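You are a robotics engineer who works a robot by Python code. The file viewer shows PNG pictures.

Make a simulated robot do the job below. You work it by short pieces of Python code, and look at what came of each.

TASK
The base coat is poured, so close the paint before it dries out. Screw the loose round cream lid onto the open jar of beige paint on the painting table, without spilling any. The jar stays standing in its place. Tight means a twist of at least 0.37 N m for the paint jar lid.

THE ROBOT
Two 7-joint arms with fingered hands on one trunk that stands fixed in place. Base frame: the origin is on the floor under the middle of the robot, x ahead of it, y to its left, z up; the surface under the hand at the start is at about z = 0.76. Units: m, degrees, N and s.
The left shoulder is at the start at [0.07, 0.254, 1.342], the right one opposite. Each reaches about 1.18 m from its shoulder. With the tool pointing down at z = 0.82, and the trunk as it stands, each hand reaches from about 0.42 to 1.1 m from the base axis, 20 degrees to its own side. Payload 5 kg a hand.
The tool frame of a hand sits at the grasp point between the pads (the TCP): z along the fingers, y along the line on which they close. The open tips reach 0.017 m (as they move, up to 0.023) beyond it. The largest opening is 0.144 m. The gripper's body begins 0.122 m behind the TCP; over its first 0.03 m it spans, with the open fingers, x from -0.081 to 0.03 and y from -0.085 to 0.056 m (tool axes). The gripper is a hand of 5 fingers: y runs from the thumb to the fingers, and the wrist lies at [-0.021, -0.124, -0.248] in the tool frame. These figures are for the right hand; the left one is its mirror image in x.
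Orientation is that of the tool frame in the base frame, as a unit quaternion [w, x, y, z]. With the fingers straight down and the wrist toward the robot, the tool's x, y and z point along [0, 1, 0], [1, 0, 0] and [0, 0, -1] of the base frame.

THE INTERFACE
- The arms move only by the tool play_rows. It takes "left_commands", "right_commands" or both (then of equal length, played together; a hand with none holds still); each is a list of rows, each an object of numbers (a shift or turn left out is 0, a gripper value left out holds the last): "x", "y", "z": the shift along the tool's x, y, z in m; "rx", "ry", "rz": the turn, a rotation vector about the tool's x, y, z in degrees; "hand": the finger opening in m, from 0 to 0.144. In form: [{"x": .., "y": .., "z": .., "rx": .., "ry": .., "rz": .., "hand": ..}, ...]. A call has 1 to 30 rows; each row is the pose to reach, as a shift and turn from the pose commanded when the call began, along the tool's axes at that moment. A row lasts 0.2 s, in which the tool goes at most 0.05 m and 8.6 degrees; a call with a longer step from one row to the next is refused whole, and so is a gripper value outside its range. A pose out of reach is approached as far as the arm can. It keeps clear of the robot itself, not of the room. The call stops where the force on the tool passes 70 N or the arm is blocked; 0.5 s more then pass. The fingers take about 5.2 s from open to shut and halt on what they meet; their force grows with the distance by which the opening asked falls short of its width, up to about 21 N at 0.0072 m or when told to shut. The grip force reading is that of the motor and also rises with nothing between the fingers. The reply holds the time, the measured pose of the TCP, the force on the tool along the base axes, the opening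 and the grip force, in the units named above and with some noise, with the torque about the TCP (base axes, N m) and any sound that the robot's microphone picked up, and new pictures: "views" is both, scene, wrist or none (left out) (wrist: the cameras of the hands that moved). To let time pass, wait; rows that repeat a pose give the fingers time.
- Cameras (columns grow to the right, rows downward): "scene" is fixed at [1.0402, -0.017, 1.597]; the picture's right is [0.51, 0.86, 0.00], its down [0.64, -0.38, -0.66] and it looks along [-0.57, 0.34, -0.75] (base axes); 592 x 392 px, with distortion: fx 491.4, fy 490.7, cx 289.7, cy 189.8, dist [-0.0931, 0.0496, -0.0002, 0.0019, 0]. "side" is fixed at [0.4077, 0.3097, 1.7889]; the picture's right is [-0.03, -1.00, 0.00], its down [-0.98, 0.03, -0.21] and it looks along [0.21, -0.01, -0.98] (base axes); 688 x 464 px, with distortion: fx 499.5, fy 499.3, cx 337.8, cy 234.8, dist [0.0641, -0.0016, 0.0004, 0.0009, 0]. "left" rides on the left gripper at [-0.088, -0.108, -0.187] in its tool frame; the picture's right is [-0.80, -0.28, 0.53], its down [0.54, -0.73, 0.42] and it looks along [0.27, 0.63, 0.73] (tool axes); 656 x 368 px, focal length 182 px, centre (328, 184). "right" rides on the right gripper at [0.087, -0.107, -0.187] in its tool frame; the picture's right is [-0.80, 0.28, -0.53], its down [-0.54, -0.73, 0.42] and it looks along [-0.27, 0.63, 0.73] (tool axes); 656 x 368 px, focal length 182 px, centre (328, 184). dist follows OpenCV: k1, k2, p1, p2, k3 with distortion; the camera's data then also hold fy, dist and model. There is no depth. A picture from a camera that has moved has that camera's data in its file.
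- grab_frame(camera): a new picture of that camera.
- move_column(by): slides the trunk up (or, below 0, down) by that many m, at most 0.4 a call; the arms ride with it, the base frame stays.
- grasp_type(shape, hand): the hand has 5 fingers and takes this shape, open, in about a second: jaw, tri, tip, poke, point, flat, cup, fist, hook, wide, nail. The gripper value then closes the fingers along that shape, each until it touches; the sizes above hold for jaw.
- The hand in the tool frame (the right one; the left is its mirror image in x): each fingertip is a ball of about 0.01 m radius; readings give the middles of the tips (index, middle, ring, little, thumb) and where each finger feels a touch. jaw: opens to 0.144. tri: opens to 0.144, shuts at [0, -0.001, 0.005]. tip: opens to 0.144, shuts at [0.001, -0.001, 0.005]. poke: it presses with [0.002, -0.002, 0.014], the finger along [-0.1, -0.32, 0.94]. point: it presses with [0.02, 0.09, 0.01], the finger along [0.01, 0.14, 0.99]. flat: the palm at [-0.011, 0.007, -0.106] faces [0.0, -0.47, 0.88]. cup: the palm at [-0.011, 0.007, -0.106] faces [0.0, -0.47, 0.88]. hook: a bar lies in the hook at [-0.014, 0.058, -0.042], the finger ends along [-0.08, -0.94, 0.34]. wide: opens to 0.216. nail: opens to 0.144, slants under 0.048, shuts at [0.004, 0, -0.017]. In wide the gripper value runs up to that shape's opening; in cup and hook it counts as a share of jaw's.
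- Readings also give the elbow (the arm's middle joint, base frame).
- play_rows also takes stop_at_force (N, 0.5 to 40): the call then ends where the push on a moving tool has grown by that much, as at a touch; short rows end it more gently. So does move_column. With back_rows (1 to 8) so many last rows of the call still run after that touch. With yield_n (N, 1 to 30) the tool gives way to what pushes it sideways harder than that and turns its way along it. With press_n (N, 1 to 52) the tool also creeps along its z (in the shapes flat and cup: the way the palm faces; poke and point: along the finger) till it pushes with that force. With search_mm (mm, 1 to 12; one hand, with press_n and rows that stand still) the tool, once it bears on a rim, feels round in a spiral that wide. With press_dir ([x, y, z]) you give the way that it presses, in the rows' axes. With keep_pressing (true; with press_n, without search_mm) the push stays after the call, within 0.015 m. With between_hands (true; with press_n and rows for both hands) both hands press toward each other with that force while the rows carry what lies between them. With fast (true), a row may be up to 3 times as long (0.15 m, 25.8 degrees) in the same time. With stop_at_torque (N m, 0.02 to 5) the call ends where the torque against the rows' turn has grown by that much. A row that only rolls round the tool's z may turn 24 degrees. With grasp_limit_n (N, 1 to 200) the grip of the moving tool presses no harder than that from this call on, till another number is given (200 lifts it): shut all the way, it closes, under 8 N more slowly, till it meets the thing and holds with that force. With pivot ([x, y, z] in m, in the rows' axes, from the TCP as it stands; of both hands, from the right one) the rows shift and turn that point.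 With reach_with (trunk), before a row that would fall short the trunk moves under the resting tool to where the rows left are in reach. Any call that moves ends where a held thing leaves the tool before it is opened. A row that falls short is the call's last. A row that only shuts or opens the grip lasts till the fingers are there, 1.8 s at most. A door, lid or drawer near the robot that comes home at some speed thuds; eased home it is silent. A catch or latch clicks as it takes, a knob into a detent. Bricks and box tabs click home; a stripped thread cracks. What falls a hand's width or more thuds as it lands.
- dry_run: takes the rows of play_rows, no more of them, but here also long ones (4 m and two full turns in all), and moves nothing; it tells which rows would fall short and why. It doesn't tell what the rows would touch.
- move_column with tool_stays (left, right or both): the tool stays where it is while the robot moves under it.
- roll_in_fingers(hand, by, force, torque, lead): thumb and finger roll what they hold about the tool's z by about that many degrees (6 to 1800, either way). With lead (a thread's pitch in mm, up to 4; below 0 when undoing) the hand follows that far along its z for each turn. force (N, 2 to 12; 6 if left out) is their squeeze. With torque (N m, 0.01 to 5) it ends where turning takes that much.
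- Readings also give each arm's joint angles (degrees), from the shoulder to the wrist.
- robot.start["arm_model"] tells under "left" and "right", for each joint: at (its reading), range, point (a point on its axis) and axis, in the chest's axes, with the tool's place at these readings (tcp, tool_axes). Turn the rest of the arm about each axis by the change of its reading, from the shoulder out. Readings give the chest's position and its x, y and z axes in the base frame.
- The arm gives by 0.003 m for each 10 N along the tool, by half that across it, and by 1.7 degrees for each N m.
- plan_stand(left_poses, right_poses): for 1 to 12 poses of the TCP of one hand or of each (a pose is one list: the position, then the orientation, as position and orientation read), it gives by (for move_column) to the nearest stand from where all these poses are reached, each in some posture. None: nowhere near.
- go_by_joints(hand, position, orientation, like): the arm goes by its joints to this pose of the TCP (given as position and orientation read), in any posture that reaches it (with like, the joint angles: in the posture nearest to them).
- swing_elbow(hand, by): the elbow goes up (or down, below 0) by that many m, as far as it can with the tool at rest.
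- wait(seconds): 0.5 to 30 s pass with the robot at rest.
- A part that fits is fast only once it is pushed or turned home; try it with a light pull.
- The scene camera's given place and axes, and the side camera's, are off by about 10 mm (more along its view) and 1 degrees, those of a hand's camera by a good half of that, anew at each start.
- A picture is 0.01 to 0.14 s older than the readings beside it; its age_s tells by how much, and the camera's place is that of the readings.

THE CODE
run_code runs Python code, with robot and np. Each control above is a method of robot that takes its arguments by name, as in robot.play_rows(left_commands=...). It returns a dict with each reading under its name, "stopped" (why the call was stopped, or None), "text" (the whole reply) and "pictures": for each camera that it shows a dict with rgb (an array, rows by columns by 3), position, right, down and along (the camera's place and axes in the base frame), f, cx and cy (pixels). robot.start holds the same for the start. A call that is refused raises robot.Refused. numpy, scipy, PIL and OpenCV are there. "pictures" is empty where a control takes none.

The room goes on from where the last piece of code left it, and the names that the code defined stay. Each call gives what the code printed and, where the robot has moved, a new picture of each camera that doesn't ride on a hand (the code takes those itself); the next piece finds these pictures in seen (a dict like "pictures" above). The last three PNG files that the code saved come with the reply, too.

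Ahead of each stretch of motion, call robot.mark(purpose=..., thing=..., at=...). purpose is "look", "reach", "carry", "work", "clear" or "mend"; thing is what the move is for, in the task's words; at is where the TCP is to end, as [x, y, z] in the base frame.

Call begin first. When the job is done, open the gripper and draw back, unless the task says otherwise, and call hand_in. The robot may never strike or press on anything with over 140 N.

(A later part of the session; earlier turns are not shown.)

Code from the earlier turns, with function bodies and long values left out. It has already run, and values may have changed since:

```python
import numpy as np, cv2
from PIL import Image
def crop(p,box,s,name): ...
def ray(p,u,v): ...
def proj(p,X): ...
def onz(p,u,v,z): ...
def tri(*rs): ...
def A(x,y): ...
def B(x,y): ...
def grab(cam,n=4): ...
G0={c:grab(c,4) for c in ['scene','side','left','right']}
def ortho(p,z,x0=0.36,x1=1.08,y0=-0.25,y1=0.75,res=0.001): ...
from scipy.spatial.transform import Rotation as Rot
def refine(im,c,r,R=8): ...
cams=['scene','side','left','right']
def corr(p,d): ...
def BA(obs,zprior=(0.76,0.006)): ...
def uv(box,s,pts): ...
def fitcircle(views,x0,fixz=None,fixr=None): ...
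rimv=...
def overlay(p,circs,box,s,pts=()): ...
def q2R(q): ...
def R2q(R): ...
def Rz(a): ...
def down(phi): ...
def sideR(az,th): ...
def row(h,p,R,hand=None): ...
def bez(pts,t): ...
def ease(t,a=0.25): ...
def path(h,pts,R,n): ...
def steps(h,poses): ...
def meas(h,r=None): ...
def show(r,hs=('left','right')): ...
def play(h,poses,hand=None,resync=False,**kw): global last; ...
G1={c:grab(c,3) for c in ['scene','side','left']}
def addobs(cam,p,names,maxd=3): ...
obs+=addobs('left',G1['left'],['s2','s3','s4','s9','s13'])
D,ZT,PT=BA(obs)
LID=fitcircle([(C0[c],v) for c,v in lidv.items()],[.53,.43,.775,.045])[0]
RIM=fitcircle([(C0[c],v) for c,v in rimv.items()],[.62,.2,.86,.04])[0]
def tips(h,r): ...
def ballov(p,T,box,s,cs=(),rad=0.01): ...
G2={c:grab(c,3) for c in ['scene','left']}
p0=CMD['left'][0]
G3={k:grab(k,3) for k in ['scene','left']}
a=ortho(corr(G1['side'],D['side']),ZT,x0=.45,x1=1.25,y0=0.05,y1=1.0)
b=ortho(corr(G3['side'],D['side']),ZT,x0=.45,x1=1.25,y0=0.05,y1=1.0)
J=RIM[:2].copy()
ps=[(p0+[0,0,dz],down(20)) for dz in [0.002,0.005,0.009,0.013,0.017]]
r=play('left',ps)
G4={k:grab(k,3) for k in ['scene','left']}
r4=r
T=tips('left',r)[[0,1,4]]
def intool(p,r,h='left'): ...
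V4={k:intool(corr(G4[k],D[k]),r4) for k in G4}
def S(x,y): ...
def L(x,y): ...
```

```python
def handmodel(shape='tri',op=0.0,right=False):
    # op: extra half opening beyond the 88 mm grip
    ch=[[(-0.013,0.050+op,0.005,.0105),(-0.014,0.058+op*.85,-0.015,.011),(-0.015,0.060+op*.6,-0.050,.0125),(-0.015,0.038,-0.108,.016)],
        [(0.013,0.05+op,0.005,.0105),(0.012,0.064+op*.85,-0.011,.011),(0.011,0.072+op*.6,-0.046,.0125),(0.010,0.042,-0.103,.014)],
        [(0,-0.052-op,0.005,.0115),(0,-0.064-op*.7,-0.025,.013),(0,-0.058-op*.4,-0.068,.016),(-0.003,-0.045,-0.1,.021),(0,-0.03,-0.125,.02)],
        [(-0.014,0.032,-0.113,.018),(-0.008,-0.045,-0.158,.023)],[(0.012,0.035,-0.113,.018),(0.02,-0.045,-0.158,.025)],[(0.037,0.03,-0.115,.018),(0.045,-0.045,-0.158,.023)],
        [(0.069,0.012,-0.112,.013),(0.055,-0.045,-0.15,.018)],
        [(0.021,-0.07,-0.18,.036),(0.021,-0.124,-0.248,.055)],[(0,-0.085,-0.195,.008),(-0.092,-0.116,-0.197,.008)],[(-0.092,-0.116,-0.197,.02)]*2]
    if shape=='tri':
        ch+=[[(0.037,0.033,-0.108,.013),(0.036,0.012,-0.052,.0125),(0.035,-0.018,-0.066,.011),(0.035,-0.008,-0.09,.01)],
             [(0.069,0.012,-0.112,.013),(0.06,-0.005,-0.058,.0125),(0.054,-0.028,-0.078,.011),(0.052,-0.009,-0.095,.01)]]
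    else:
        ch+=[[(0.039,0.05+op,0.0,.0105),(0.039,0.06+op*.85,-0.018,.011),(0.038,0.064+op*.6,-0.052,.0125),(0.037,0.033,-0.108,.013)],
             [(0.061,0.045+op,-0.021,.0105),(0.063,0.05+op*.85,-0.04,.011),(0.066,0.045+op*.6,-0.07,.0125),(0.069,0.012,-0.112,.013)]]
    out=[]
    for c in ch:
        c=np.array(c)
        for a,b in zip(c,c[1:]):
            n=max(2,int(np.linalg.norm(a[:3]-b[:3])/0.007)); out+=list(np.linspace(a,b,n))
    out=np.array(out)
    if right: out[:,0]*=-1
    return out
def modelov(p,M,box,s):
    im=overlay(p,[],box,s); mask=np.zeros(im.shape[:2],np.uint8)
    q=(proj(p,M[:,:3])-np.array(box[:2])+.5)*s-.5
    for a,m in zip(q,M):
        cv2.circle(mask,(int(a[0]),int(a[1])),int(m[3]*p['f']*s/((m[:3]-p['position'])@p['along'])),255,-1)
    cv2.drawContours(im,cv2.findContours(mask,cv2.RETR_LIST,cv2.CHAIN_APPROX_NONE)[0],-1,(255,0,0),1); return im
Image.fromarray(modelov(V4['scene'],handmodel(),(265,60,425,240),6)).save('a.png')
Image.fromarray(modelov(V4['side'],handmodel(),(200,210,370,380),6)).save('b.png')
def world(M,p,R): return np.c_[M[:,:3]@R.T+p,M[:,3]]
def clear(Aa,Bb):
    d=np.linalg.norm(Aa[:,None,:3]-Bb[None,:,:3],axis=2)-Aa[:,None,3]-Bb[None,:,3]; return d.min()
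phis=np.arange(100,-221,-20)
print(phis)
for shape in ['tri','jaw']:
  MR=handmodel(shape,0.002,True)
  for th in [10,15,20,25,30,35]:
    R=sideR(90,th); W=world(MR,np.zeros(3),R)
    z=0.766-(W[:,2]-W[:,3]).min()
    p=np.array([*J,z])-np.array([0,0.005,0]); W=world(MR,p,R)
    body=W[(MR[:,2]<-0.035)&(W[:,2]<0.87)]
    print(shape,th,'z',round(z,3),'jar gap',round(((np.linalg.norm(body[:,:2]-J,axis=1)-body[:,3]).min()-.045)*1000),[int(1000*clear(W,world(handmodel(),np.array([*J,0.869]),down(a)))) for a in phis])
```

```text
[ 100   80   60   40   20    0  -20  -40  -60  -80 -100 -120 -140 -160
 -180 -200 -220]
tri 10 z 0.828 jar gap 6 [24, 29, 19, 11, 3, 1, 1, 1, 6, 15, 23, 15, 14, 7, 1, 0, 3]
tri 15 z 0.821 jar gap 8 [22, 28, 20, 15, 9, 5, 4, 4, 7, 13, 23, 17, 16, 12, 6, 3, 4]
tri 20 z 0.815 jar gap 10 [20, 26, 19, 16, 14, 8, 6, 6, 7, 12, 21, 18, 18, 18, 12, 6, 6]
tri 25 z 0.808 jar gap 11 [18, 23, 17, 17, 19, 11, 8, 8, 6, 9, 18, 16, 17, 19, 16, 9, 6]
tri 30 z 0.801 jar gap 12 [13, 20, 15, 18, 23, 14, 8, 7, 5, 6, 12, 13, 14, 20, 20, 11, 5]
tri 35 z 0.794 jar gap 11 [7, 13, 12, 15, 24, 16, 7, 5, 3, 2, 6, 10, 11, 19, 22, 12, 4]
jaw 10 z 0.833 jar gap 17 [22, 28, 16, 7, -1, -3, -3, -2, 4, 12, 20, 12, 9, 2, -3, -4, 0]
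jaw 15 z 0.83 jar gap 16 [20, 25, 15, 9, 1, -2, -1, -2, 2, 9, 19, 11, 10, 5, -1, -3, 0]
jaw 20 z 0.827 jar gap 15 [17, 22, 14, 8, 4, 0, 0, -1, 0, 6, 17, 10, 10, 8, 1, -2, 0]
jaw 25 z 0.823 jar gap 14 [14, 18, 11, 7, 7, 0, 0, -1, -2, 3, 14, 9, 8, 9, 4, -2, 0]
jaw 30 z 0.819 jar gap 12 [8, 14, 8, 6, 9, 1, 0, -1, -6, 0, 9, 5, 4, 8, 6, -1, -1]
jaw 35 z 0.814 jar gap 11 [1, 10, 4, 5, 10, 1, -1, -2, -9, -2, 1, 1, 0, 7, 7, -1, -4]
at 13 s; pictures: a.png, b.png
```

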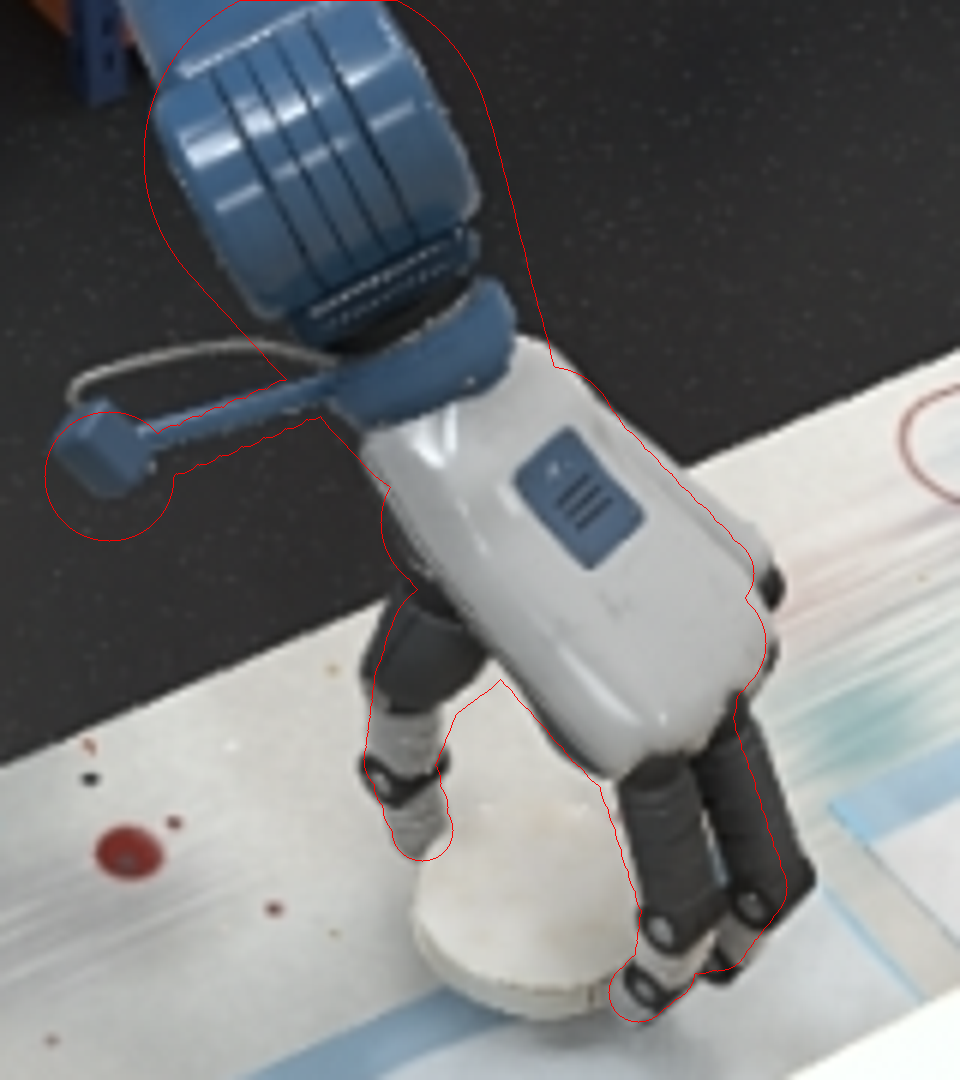

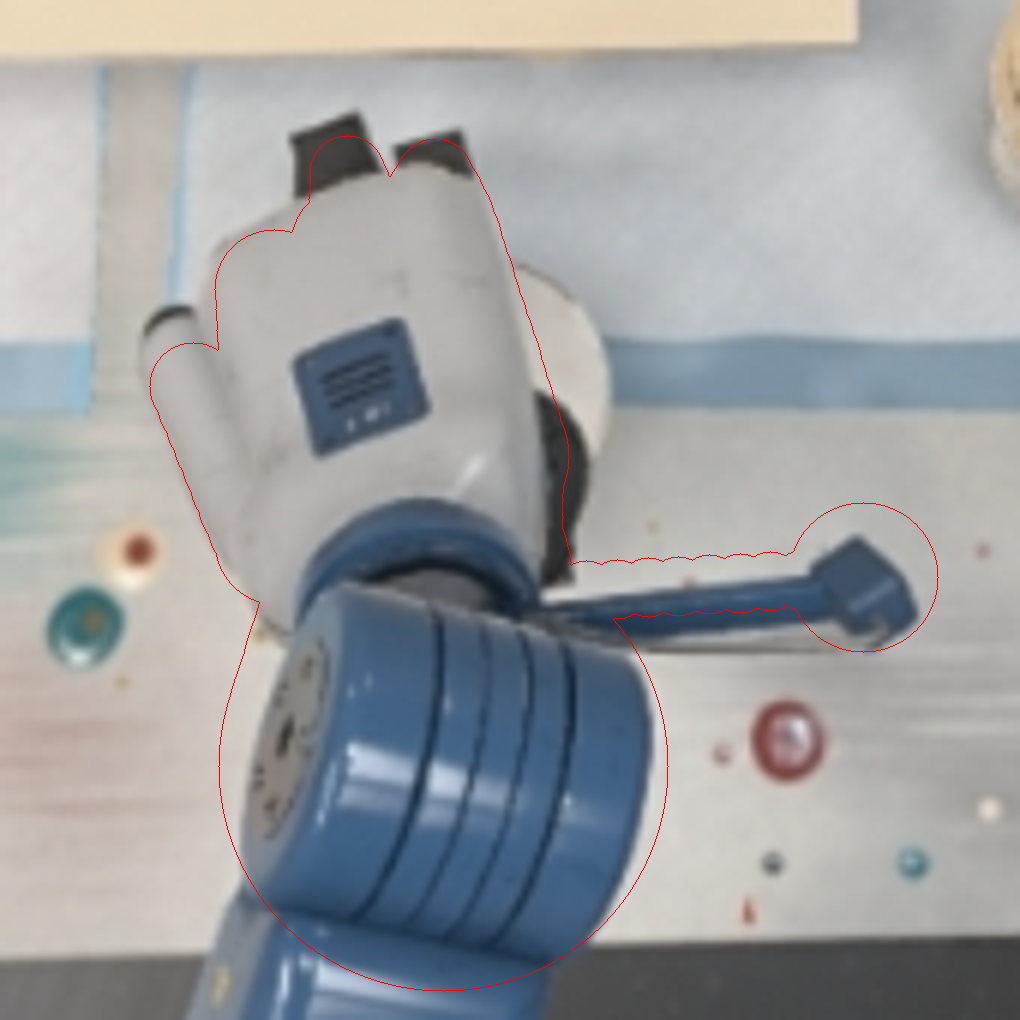

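```python
_hm=handmodel
def handmodel(shape='tri',op=0.0,right=False):
    M=_hm(shape,op,False)
    ex=np.vstack([np.linspace((0.069,0.02,-0.1,.013),(0.061,-0.003,-0.047,.0125),8),np.linspace((0.018,0.074+op*.6,-0.044,.0125),(0.016,0.065+op*.85,-0.009,.0115),6)])
    M=np.vstack([M,ex])
    if right: M[:,0]*=-1
    return M
def holdR(az,th,roll):
    h=np.array([np.cos(np.radians(az)),np.sin(np.radians(az)),0])
    return Rot.from_rotvec(h*np.radians(roll)).as_matrix()@sideR(az,th)
MR=handmodel('tri',0.002,True); ML=handmodel()
print(phis)
for th in [20,25,30]:
  for roll in [0,4,8]:
    R=holdR(90,th,roll); W=world(MR,np.zeros(3),R)
    z=0.765-(W[:,2]-W[:,3]).min()
    p=np.array([*J,z])-np.array([0,0.008,0]); W=world(MR,p,R)
    print(th,roll,'z',round(z,3),[int(1000*clear(W,world(ML,np.array([*J,0.868]),down(a)))) for a in phis])
for az in [90,80]:
  R=holdR(az,25,4); h=Rz(az)[:,0]; pr=np.array([*J,0.812])-0.008*h
  for start in [90,105]:
    angs=list(range(start,-256,-15))
    L_=[row('left',[*LID[:2],0.91],down(30)),row('left',[*J,0.91],down(start)),row('left',[*J,0.91],down(start))]+[row('left',[*J,0.870],down(a)) for a in angs]
    R_=[row('right',pr-0.12*h+[0,0,.1],R),row('right',pr-0.09*h+[0,0,.02],R)]+[row('right',pr,R)]*(len(L_)-2)
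    r=robot.dry_run(left_commands=L_,right_commands=R_); print(az,start,list(enumerate(angs,4))[-9:],r['text'],'\n')
```

```text
[ 100   80   60   40   20    0  -20  -40  -60  -80 -100 -120 -140 -160
 -180 -200 -220]
20 0 z 0.819 [21, 26, 18, 14, 11, 5, 4, 4, 3, 6, 20, 16, 14, 15, 8, 3, 4]
20 4 z 0.818 [24, 23, 15, 10, 13, 10, 8, 8, 7, 10, 19, 12, 11, 12, 13, 8, 8]
20 8 z 0.818 [27, 21, 12, 7, 9, 14, 13, 13, 11, 14, 16, 9, 8, 8, 11, 12, 12]
25 0 z 0.813 [18, 23, 17, 15, 16, 8, 5, 6, 2, 4, 15, 13, 12, 16, 13, 6, 5]
25 4 z 0.813 [21, 20, 14, 11, 15, 13, 10, 10, 6, 8, 17, 11, 9, 13, 17, 10, 9]
25 8 z 0.812 [23, 17, 11, 8, 11, 17, 14, 15, 10, 12, 14, 8, 6, 9, 14, 15, 13]
30 0 z 0.807 [13, 20, 14, 15, 20, 11, 6, 6, 1, 1, 9, 10, 9, 17, 16, 8, 4]
30 4 z 0.807 [15, 16, 12, 11, 17, 15, 10, 10, 4, 5, 11, 6, 6, 13, 20, 12, 8]
30 8 z 0.806 [18, 13, 9, 8, 13, 19, 14, 14, 8, 10, 11, 4, 3, 10, 16, 16, 12]
90 90 [(19, -135), (20, -150), (21, -165), (22, -180), (23, -195), (24, -210), (25, -225), (26, -240), (27, -255)] left hand would fall short: row 21, 22, 23, 24, 25, 26, 27 (row 21: joint 6, 7 at its end (1 is at the shoulder); short by 0.002 m and 94.0 degrees; another posture of the arm reaches the last pose; with reach_with the robot looks for a place from which the rows are in reach)
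left fingertips at the last pose, as now bent (base frame): [[0.62, 0.257, 0.865], [0.595, 0.251, 0.865], [0.589, 0.19, 0.962], [0.572, 0.185, 0.97], [0.634, 0.155, 0.866]]
right fingertips at the last pose, as now bent (base frame): [[0.704, 0.207, 0.814], [0.703, 0.198, 0.791], [0.703, 0.182, 0.773], [0.699, 0.15, 0.764], [0.54, 0.202, 0.818]] 

90 105 [(20, -135), (21, -150), (22, -165), (23, -180), (24, -195), (25, -210), (26, -225), (27, -240), (28, -255)] left hand would fall short: row 2, 3, 4, 22, 23, 24, 25, 26, 27, 28 (row 2: joint 6, 7 at its end (1 is at the shoulder); short by 0.019 m and 6.0 degrees; another posture of the arm reaches the last pose; with reach_with the robot looks for a place from which the rows are in reach)
left fingertips at the last pose, as now bent (base frame): [[0.62, 0.257, 0.865], [0.595, 0.251, 0.865], [0.589, 0.19, 0.962], [0.572, 0.185, 0.97], [0.634, 0.155, 0.866]]
right fingertips at the last pose, as now bent (base frame): [[0.704, 0.207, 0.814], [0.703, 0.198, 0.791], [0.703, 0.182, 0.773], [0.699, 0.15, 0.764], [0.54, 0.202, 0.818]] 

80 90 [(19, -135), (20, -150), (21, -165), (22, -180), (23, -195), (24, -210), (25, -225), (26, -240), (27, -255)] left hand would fall short: row 21, 22, 23, 24, 25, 26, 27 (row 21: joint 6, 7 at its end (1 is at the shoulder); short by 0.002 m and 94.0 degrees; another posture of the arm reaches the last pose; with reach_with the robot looks for a place from which the rows are in reach)
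left fingertips at the last pose, as now bent (base frame): [[0.62, 0.257, 0.865], [0.595, 0.251, 0.865], [0.589, 0.19, 0.962], [0.572, 0.185, 0.97], [0.634, 0.155, 0.866]]
right fingertips at the last pose, as now bent (base frame): [[0.703, 0.193, 0.814], [0.7, 0.184, 0.791], [0.697, 0.169, 0.773], [0.688, 0.137, 0.764], [0.54, 0.216, 0.818]] 

80 105 [(20, -135), (21, -150), (22, -165), (23, -180), (24, -195), (25, -210), (26, -225), (27, -240), (28, -255)] left hand would fall short: row 2, 3, 4, 22, 23, 24, 25, 26, 27, 28 (row 2: joint 6, 7 at its end (1 is at the shoulder); short by 0.019 m and 6.0 degrees; another posture of the arm reaches the last pose; with reach_with the robot looks for a place from which the rows are in reach)
left fingertips at the last pose, as now bent (base frame): [[0.62, 0.257, 0.865], [0.595, 0.251, 0.865], [0.589, 0.19, 0.962], [0.572, 0.185, 0.97], [0.634, 0.155, 0.866]]
right fingertips at the last pose, as now bent (base frame): [[0.703, 0.193, 0.814], [0.7, 0.184, 0.791], [0.697, 0.169, 0.773], [0.688, 0.137, 0.764], [0.54, 0.216, 0.818]]
at 13 s; pictures: scene, side
```

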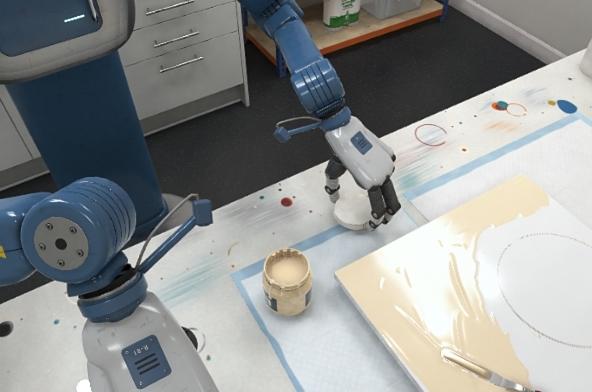

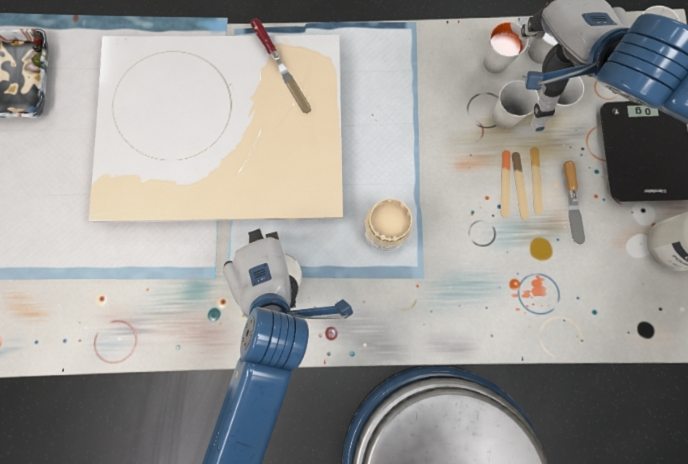

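```python
RH=holdR(90,22,5); hdir=np.array([0,1.,0]); PH=np.array([*J,0.817])-0.008*hdir
robot.mark(purpose="reach",thing="jar of beige paint",at=[float(v) for v in PH])
last=robot.grasp_type(shape='tri',hand='right')
pre=PH-0.065*hdir+[0,0,0.018]
ps=path('right',[[0.66,0.0,0.98],pre+[0,-0.06,0.03],pre],RH,15)
print(steps('right',ps))
MRo=handmodel('tri',0.031,True)
print('low',[round(float((world(MRo,p,R)[:,2]-MRo[:,3]).min()),3) for p,R in ps])
d=robot.dry_run(right_commands=[row('right',p,R) for p,R in ps]); print(d['text'])
if 'every row' in d['text']:
    r=play('right',ps,hand=0.125); show(r)
    G5={k:grab(k,3) for k in cams}; r5=r
    cs=[(RIM,(255,0,0)),((*RIM[:2],ZT+.008,.045),(0,160,0)),((*RIM[:2],ZT+.078,.045),(0,0,255))]
    Image.fromarray(overlay(corr(G5['right'],D['right']),cs,(0,0,656,368),2,[[*v,ZT] for v in PT.values()])).save('a.png')
    Image.fromarray(overlay(corr(G5['left'],D['left']),cs,(0,0,656,368),2,[[*v,ZT] for v in PT.values()])).save('b.png')
    crop(G5['scene'],(60,180,340,392),4,'c.png')
```

```text
(np.float64(0.036478251404506036), np.float64(6.065835647205691))
low [0.984, 0.981, 0.974, 0.961, 0.944, 0.926, 0.906, 0.886, 0.866, 0.847, 0.825, 0.805, 0.793, 0.786, 0.784]
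every row is in reach
right fingertips at the last pose, as now bent (base frame): [[0.704, 0.143, 0.839], [0.703, 0.134, 0.815], [0.611, 0.053, 0.832], [0.608, 0.041, 0.819], [0.54, 0.137, 0.843]]
stopped: None | off target mm [ 0.8053 -1.8898  2.2   ] deg [-0.1089  0.2835 -0.1466]
time: 18.1
left_position: [0.5307, 0.4267, 0.7942]
left_orientation: [0.001, 0.574, 0.819, 0.0]
left_ft_force: [-0.1, 0.2, 0.1]
left_torque: [-0.02, 0.02, -0.01]
left_gripper_width: 0.0798
left_grasp_force: 20.8
left_shape: tri
left_fingertips: [[-0.0128, 0.05, 0.0053], [0.0127, 0.0501, 0.0047], [0.0348, -0.0066, -0.0926], [0.0523, -0.0084, -0.1], [-0.0002, -0.052, 0.0048]]
left_touch: [[-0.0119, 0.0422, 0.0045], [0.0111, 0.0427, 0.0055], -, -, [-0.0005, -0.0449, 0.0042]]
left_joint angles: [-16.8, 37.0, 0.8, 126.2, 12.4, -74.3, 41.3]
left_elbow: [-0.005, 0.537, 0.9761]
right_position: [0.6235, 0.1325, 0.8372]
right_orientation: [-0.421, 0.605, 0.567, 0.368]
right_ft_force: [-0.3, -0.4, 0.4]
right_torque: [-0.03, -0.01, -0.07]
right_gripper_width: 0.1263
right_grasp_force: 0.0
right_shape: tri
right_fingertips: [[0.0136, 0.0721, 0.006], [-0.0137, 0.0727, 0.0061], [-0.035, -0.0097, -0.0784], [-0.0516, -0.013, -0.0875], [0.0003, -0.0744, 0.0054]]
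right_joint angles: [22.9, 29.3, -59.7, 102.2, 20.4, -20.1, 95.3]
right_elbow: [0.2513, -0.4556, 0.9603]
right joints allow a turn about the tool's z of: [150.0, -360.0]
chest position: [0.0038, 0.0013, 1.3417]
at 18 s; pictures: scene, side, a.png, b.png, c.png
```

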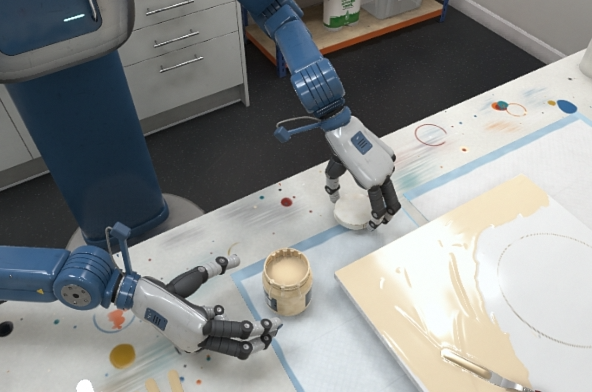

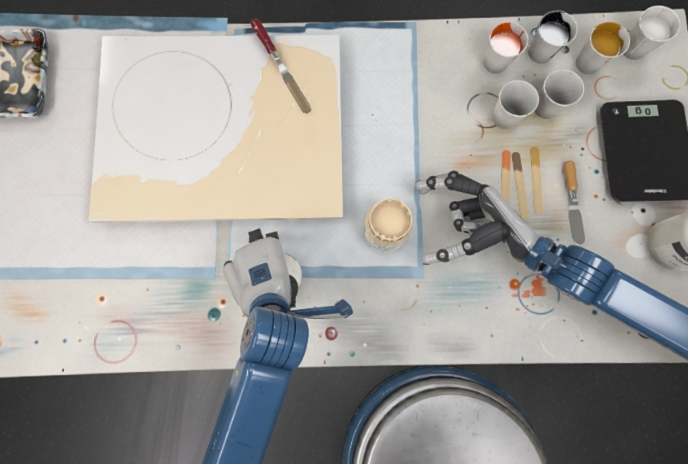

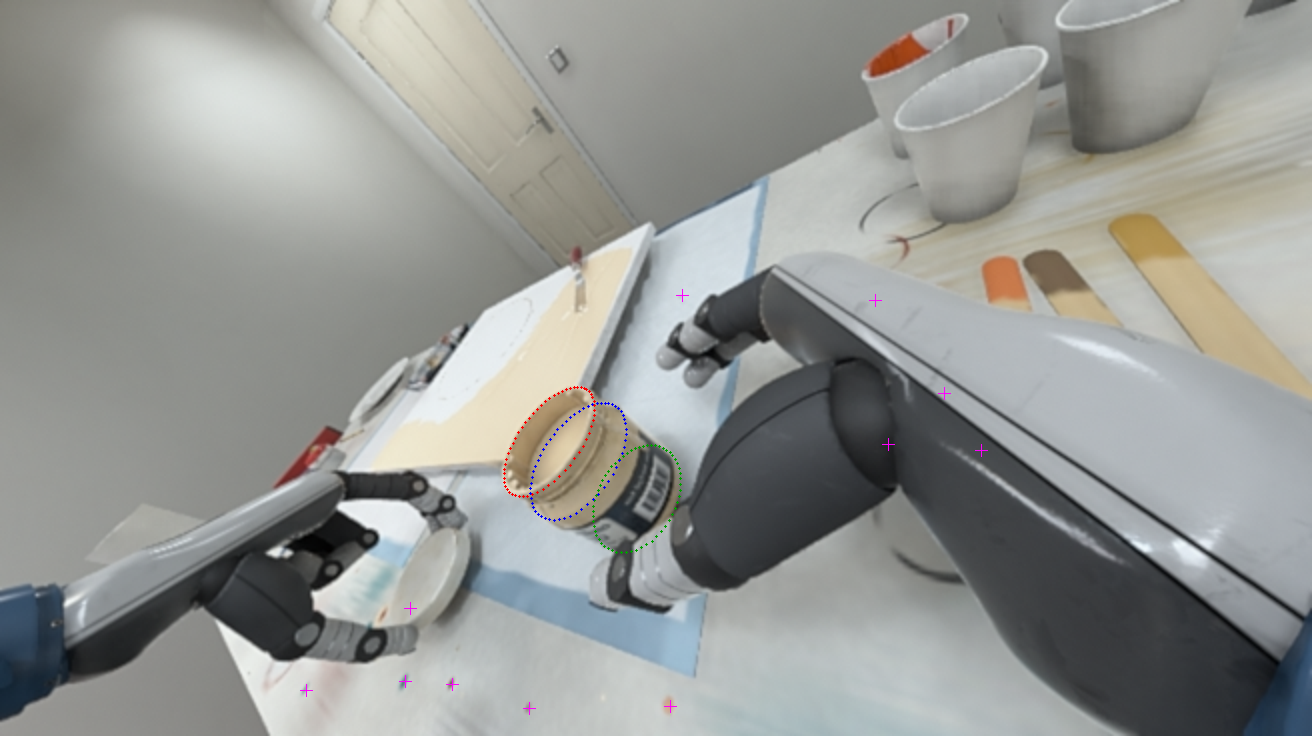

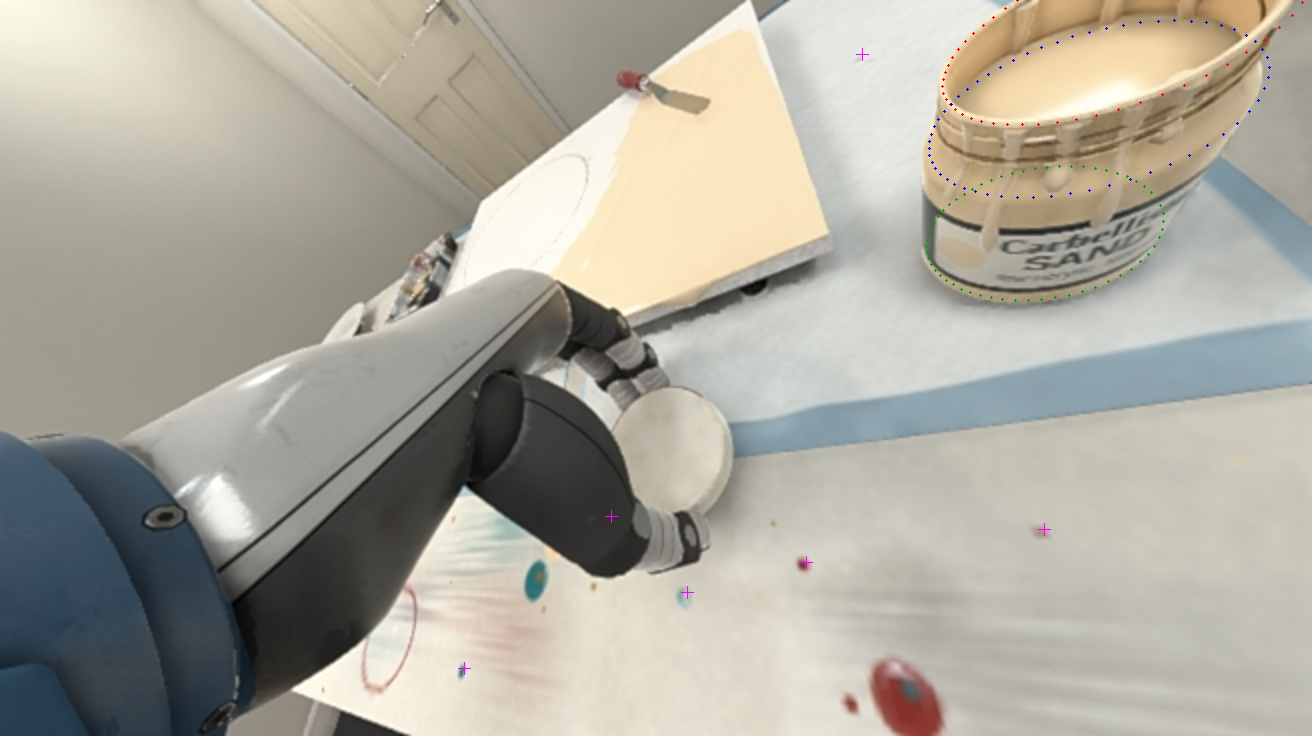

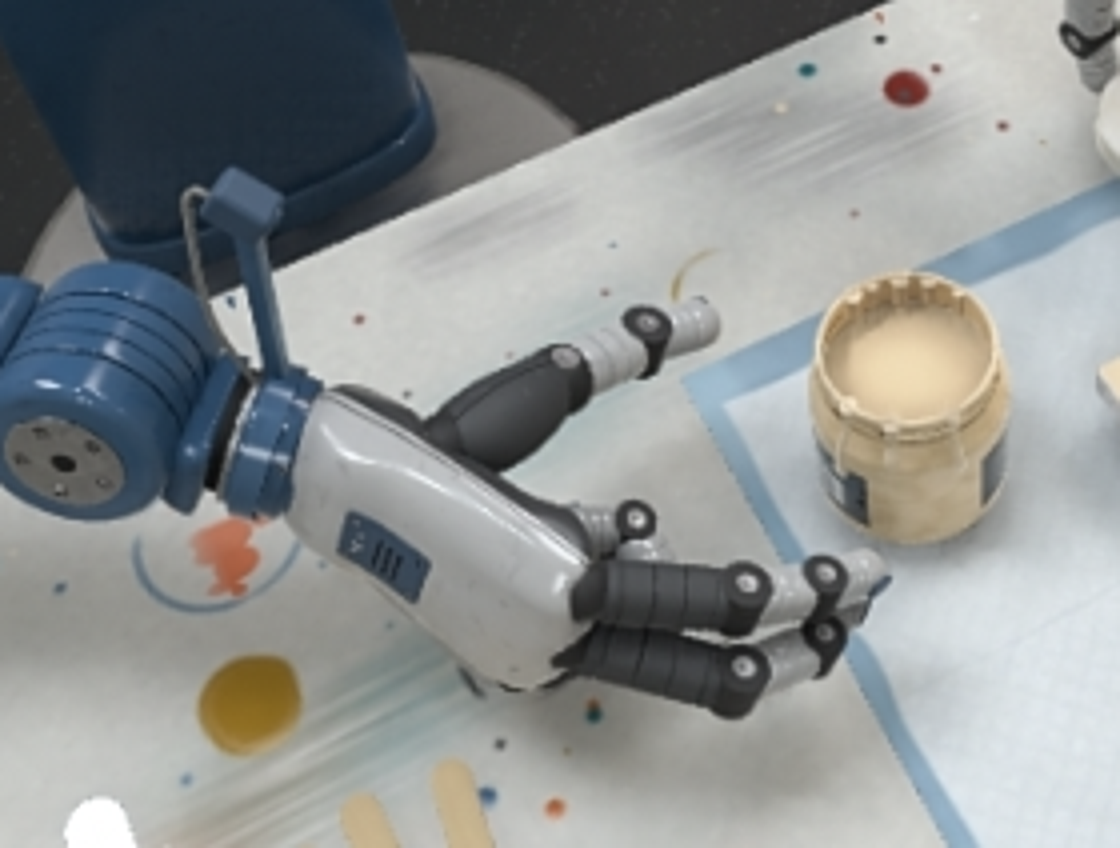

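```python
obs+=addobs('right',G5['right'],['s2','s3','s4','s5'],5)
obs+=addobs('left',G5['left'],['s2','s3','s4','s9'],5)
obs+=addobs('left',G2['left'],['s3','s4','s9'],5)
D,ZT,PT=BA(obs,(0.7595,0.001))
C0={c:corr(G0[c],D[c]) for c in cams}
RIM=fitcircle([(C0[c],v) for c,v in rimv.items()],[.62,.2,.86,.04])[0]; print(RIM)
C5={k:corr(G5[k],D[k]) for k in cams}
W=world(handmodel('tri',0.022,True),*meas('right'))
cs=[(RIM,(255,0,0)),((*RIM[:2],ZT+.008,.045),(0,160,0)),((*RIM[:2],ZT+.078,.045),(0,0,255))]
T=tips('right',r5)
Image.fromarray(np.vstack([modelov(C5['side'],W,(355,160,555,280),6),ballov(C5['side'],T,(355,160,555,280),6,cs)])).save('a.png')
Image.fromarray(modelov(C5['right'],world(ML,*meas('left')),(80,210,260,345),6)).save('b.png')
Image.fromarray(ballov(C5['scene'],T,(170,235,330,370),7,cs)).save('c.png')
```

```text
s2 -2.7 1.3 145 | s3 -2.3 0.3 164 | s4 -1.8 0.2 82 | s5 -1.3 -0.1 76 | 
s2 -3.9 1.7 99 | s3 -2.2 1.3 235 | s4 -2.0 1.1 81 | s9 -3.1 2.0 228 | 
s3 -0.5 0.5 222 | s4 -0.5 0.4 73 | s9 -0.2 0.9 227 | 
rms px 0.40103716015963226 max 2.078534258186494 table 0.7599204830748469 0.000731727089646087 pt sd [0.0017 0.0013]
scene [-1.1042 -2.6579 -0.8608] [ 0.0879 -0.8274  0.3733]
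side [1.0895 3.63   2.7998] [-0.5091 -0.1779 -0.4519]
left [-1.6435 -2.9213 -7.6057] [-0.1494  0.2852 -0.0033]
right [-0.8008  1.0694  7.6136] [0.1638 0.0181 0.0498]
[0.622  0.2066 0.8657 0.0407]
at 18 s; pictures: a.png, b.png, c.png
```

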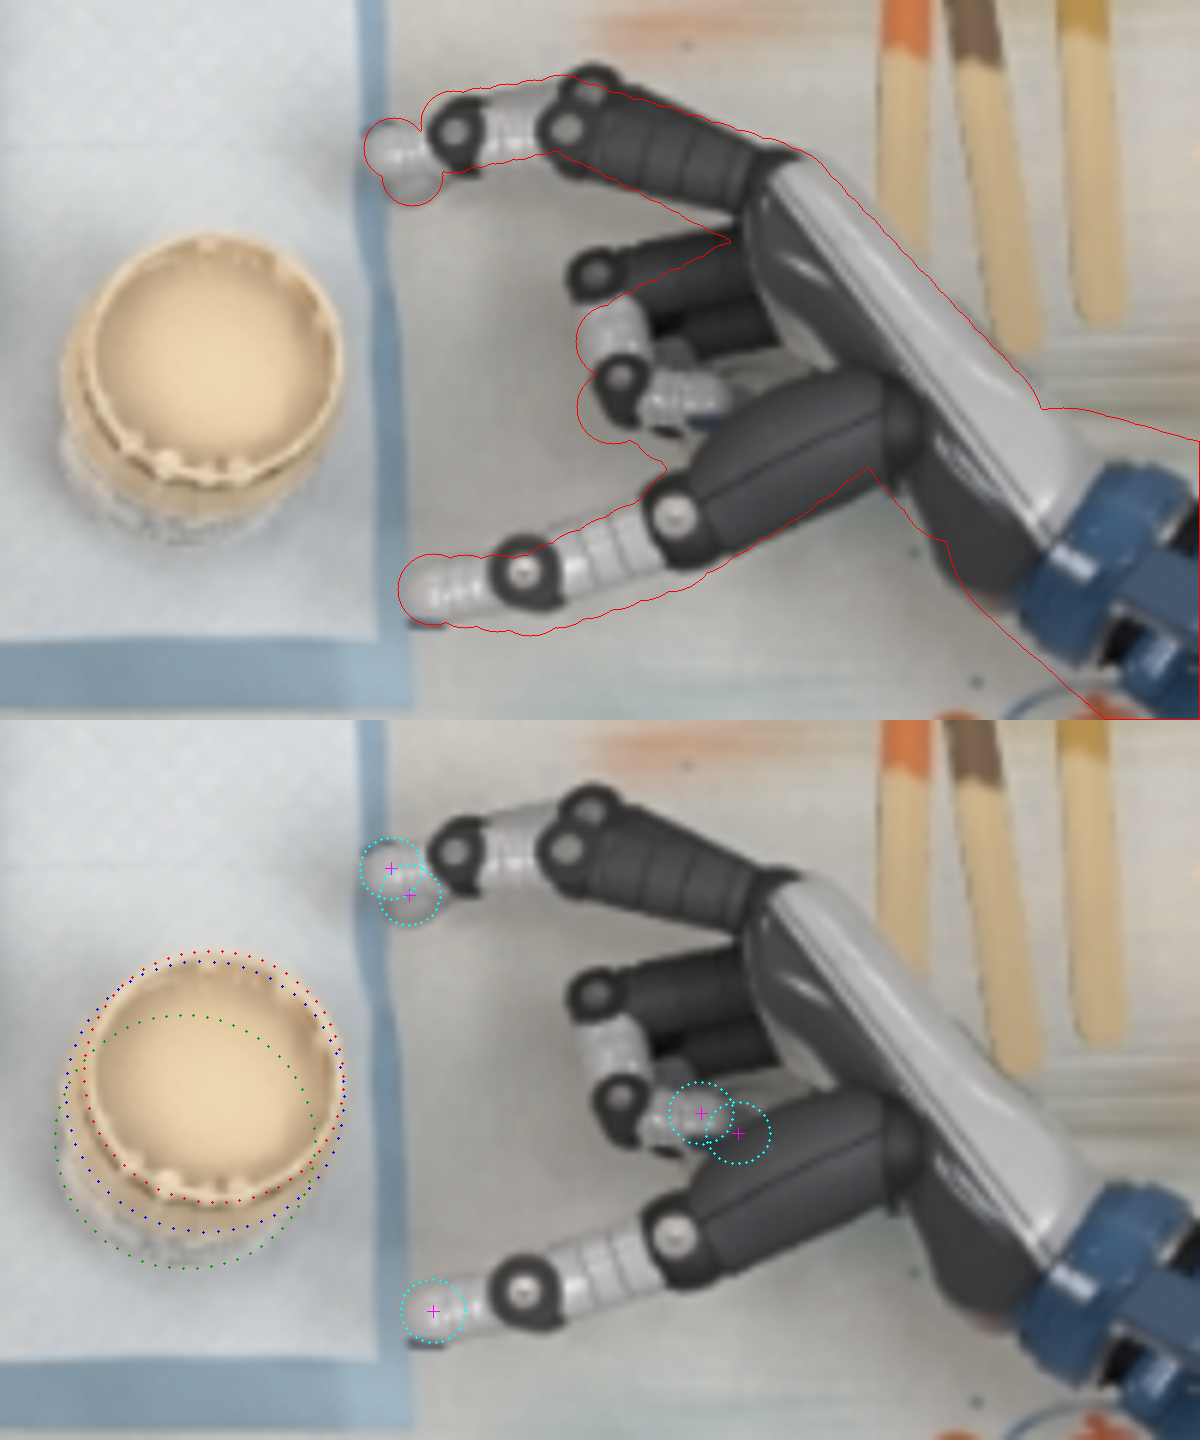

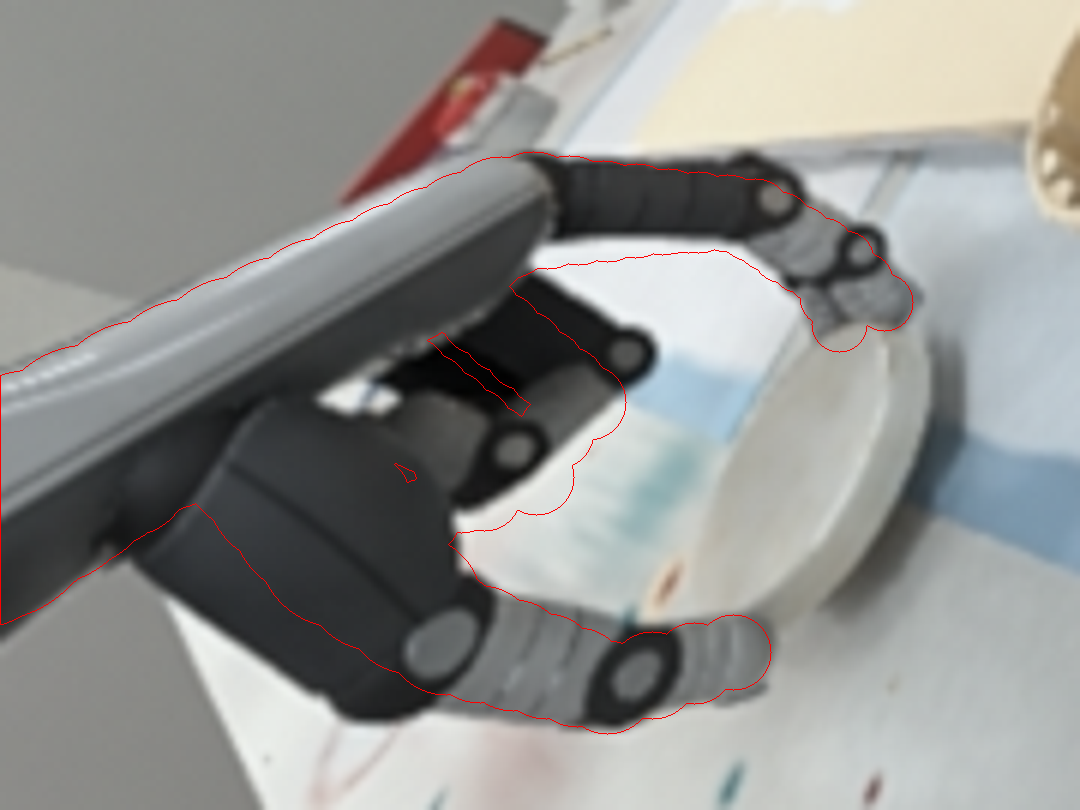

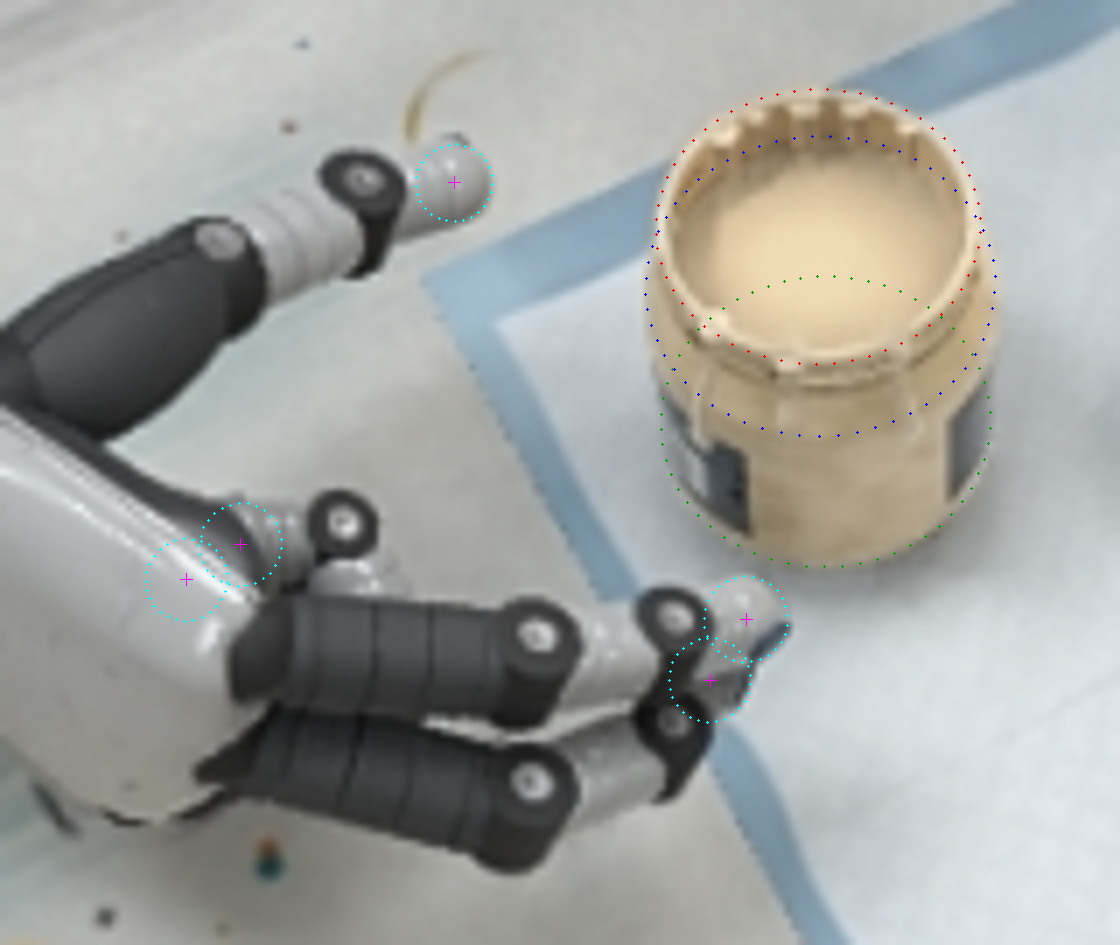

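```python
PH=np.array([0.6225,0.2005,0.815])
ps=path('right',[PH+[0,-0.035,0.003],PH],RH,9)
r=play('right',ps,hand=[0.125]*3+[0.12,0.115,0.11,0.106,0.103,0.103]); show(r,['right'])
p_,_=meas('right')
if not r['stopped'] and 'right_touch' not in r and abs(p_[0]-PH[0])<0.003:
    r=play('right',[(PH,RH)],hand=0.07); show(r,['right'])
G6={k:grab(k,3) for k in cams}; r6=r
C6={k:corr(G6[k],D[k]) for k in cams}
T=tips('right',r6); print(T)
Image.fromarray(ballov(C6['side'],T,(335,160,505,280),6,cs)).save('a.png')
Image.fromarray(ballov(C6['right'],T,(180,120,420,330),5,cs)).save('b.png')
Image.fromarray(ballov(C6['scene'],T,(190,235,350,370),7,cs)).save('c.png')
```

```text
stopped: None | off target mm [0.2 0.4 1.8] deg [-0.1089  0.2835 -0.1466]
time: 20.4
right_position: [0.6227, 0.2009, 0.8168]
right_orientation: [-0.421, 0.605, 0.567, 0.368]
right_ft_force: [0.2, 0.4, 0.1]
right_torque: [0.01, -0.01, 0.01]
right_gripper_width: 0.1011
right_grasp_force: 0.1
right_shape: tri
right_fingertips: [[0.0123, 0.0611, 0.0058], [-0.0131, 0.0588, 0.0064], [-0.035, -0.0097, -0.0784], [-0.0516, -0.013, -0.0875], [0.0006, -0.0589, 0.005]]
right_joint angles: [21.4, 20.6, -58.9, 96.4, 16.7, -21.3, 93.4]
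right_elbow: [0.2504, -0.3892, 0.933]
right joints allow a turn about the tool's z of: [150.0, -330.0]
chest position: [0.0038, 0.0018, 1.3417]
stopped: None | off target mm [0.6 0.1 1.9] deg [-0.2242  0.036  -0.2104]
time: 21.9
right_position: [0.6231, 0.2006, 0.8169]
right_orientation: [-0.419, 0.605, 0.568, 0.369]
right_ft_force: [1.9, -0.6, 0.2]
right_mean force: [0.58, -0.06, -0.29]
right_torque: [-0.02, -0.08, -0.02]
right_gripper_width: 0.0836
right_grasp_force: 21.0
right_shape: tri
right_fingertips: [[0.0118, 0.0512, 0.0058], [-0.0112, 0.0543, 0.005], [-0.0355, -0.0096, -0.087], [-0.0509, -0.009, -0.0945], [0.0006, -0.0534, 0.0038]]
right_touch: [[0.0103, 0.0444, 0.0049], [-0.0128, 0.0453, 0.007], -, -, [0.0012, -0.0455, 0.0047]]
right_joint angles: [21.3, 20.6, -58.9, 96.4, 16.5, -21.3, 93.4]
right_elbow: [0.2502, -0.3926, 0.9309]
right joints allow a turn about the tool's z of: [150.0, -330.0]
chest position: [0.0039, 0.0018, 1.3417]
[[0.6749 0.2102 0.8211]
 [0.6761 0.2008 0.7999]
 [0.6132 0.1067 0.8178]
 [0.6127 0.0939 0.8064]
 [0.5698 0.2046 0.8207]]
at 22 s; pictures: scene, side, a.png, b.png, c.png
```

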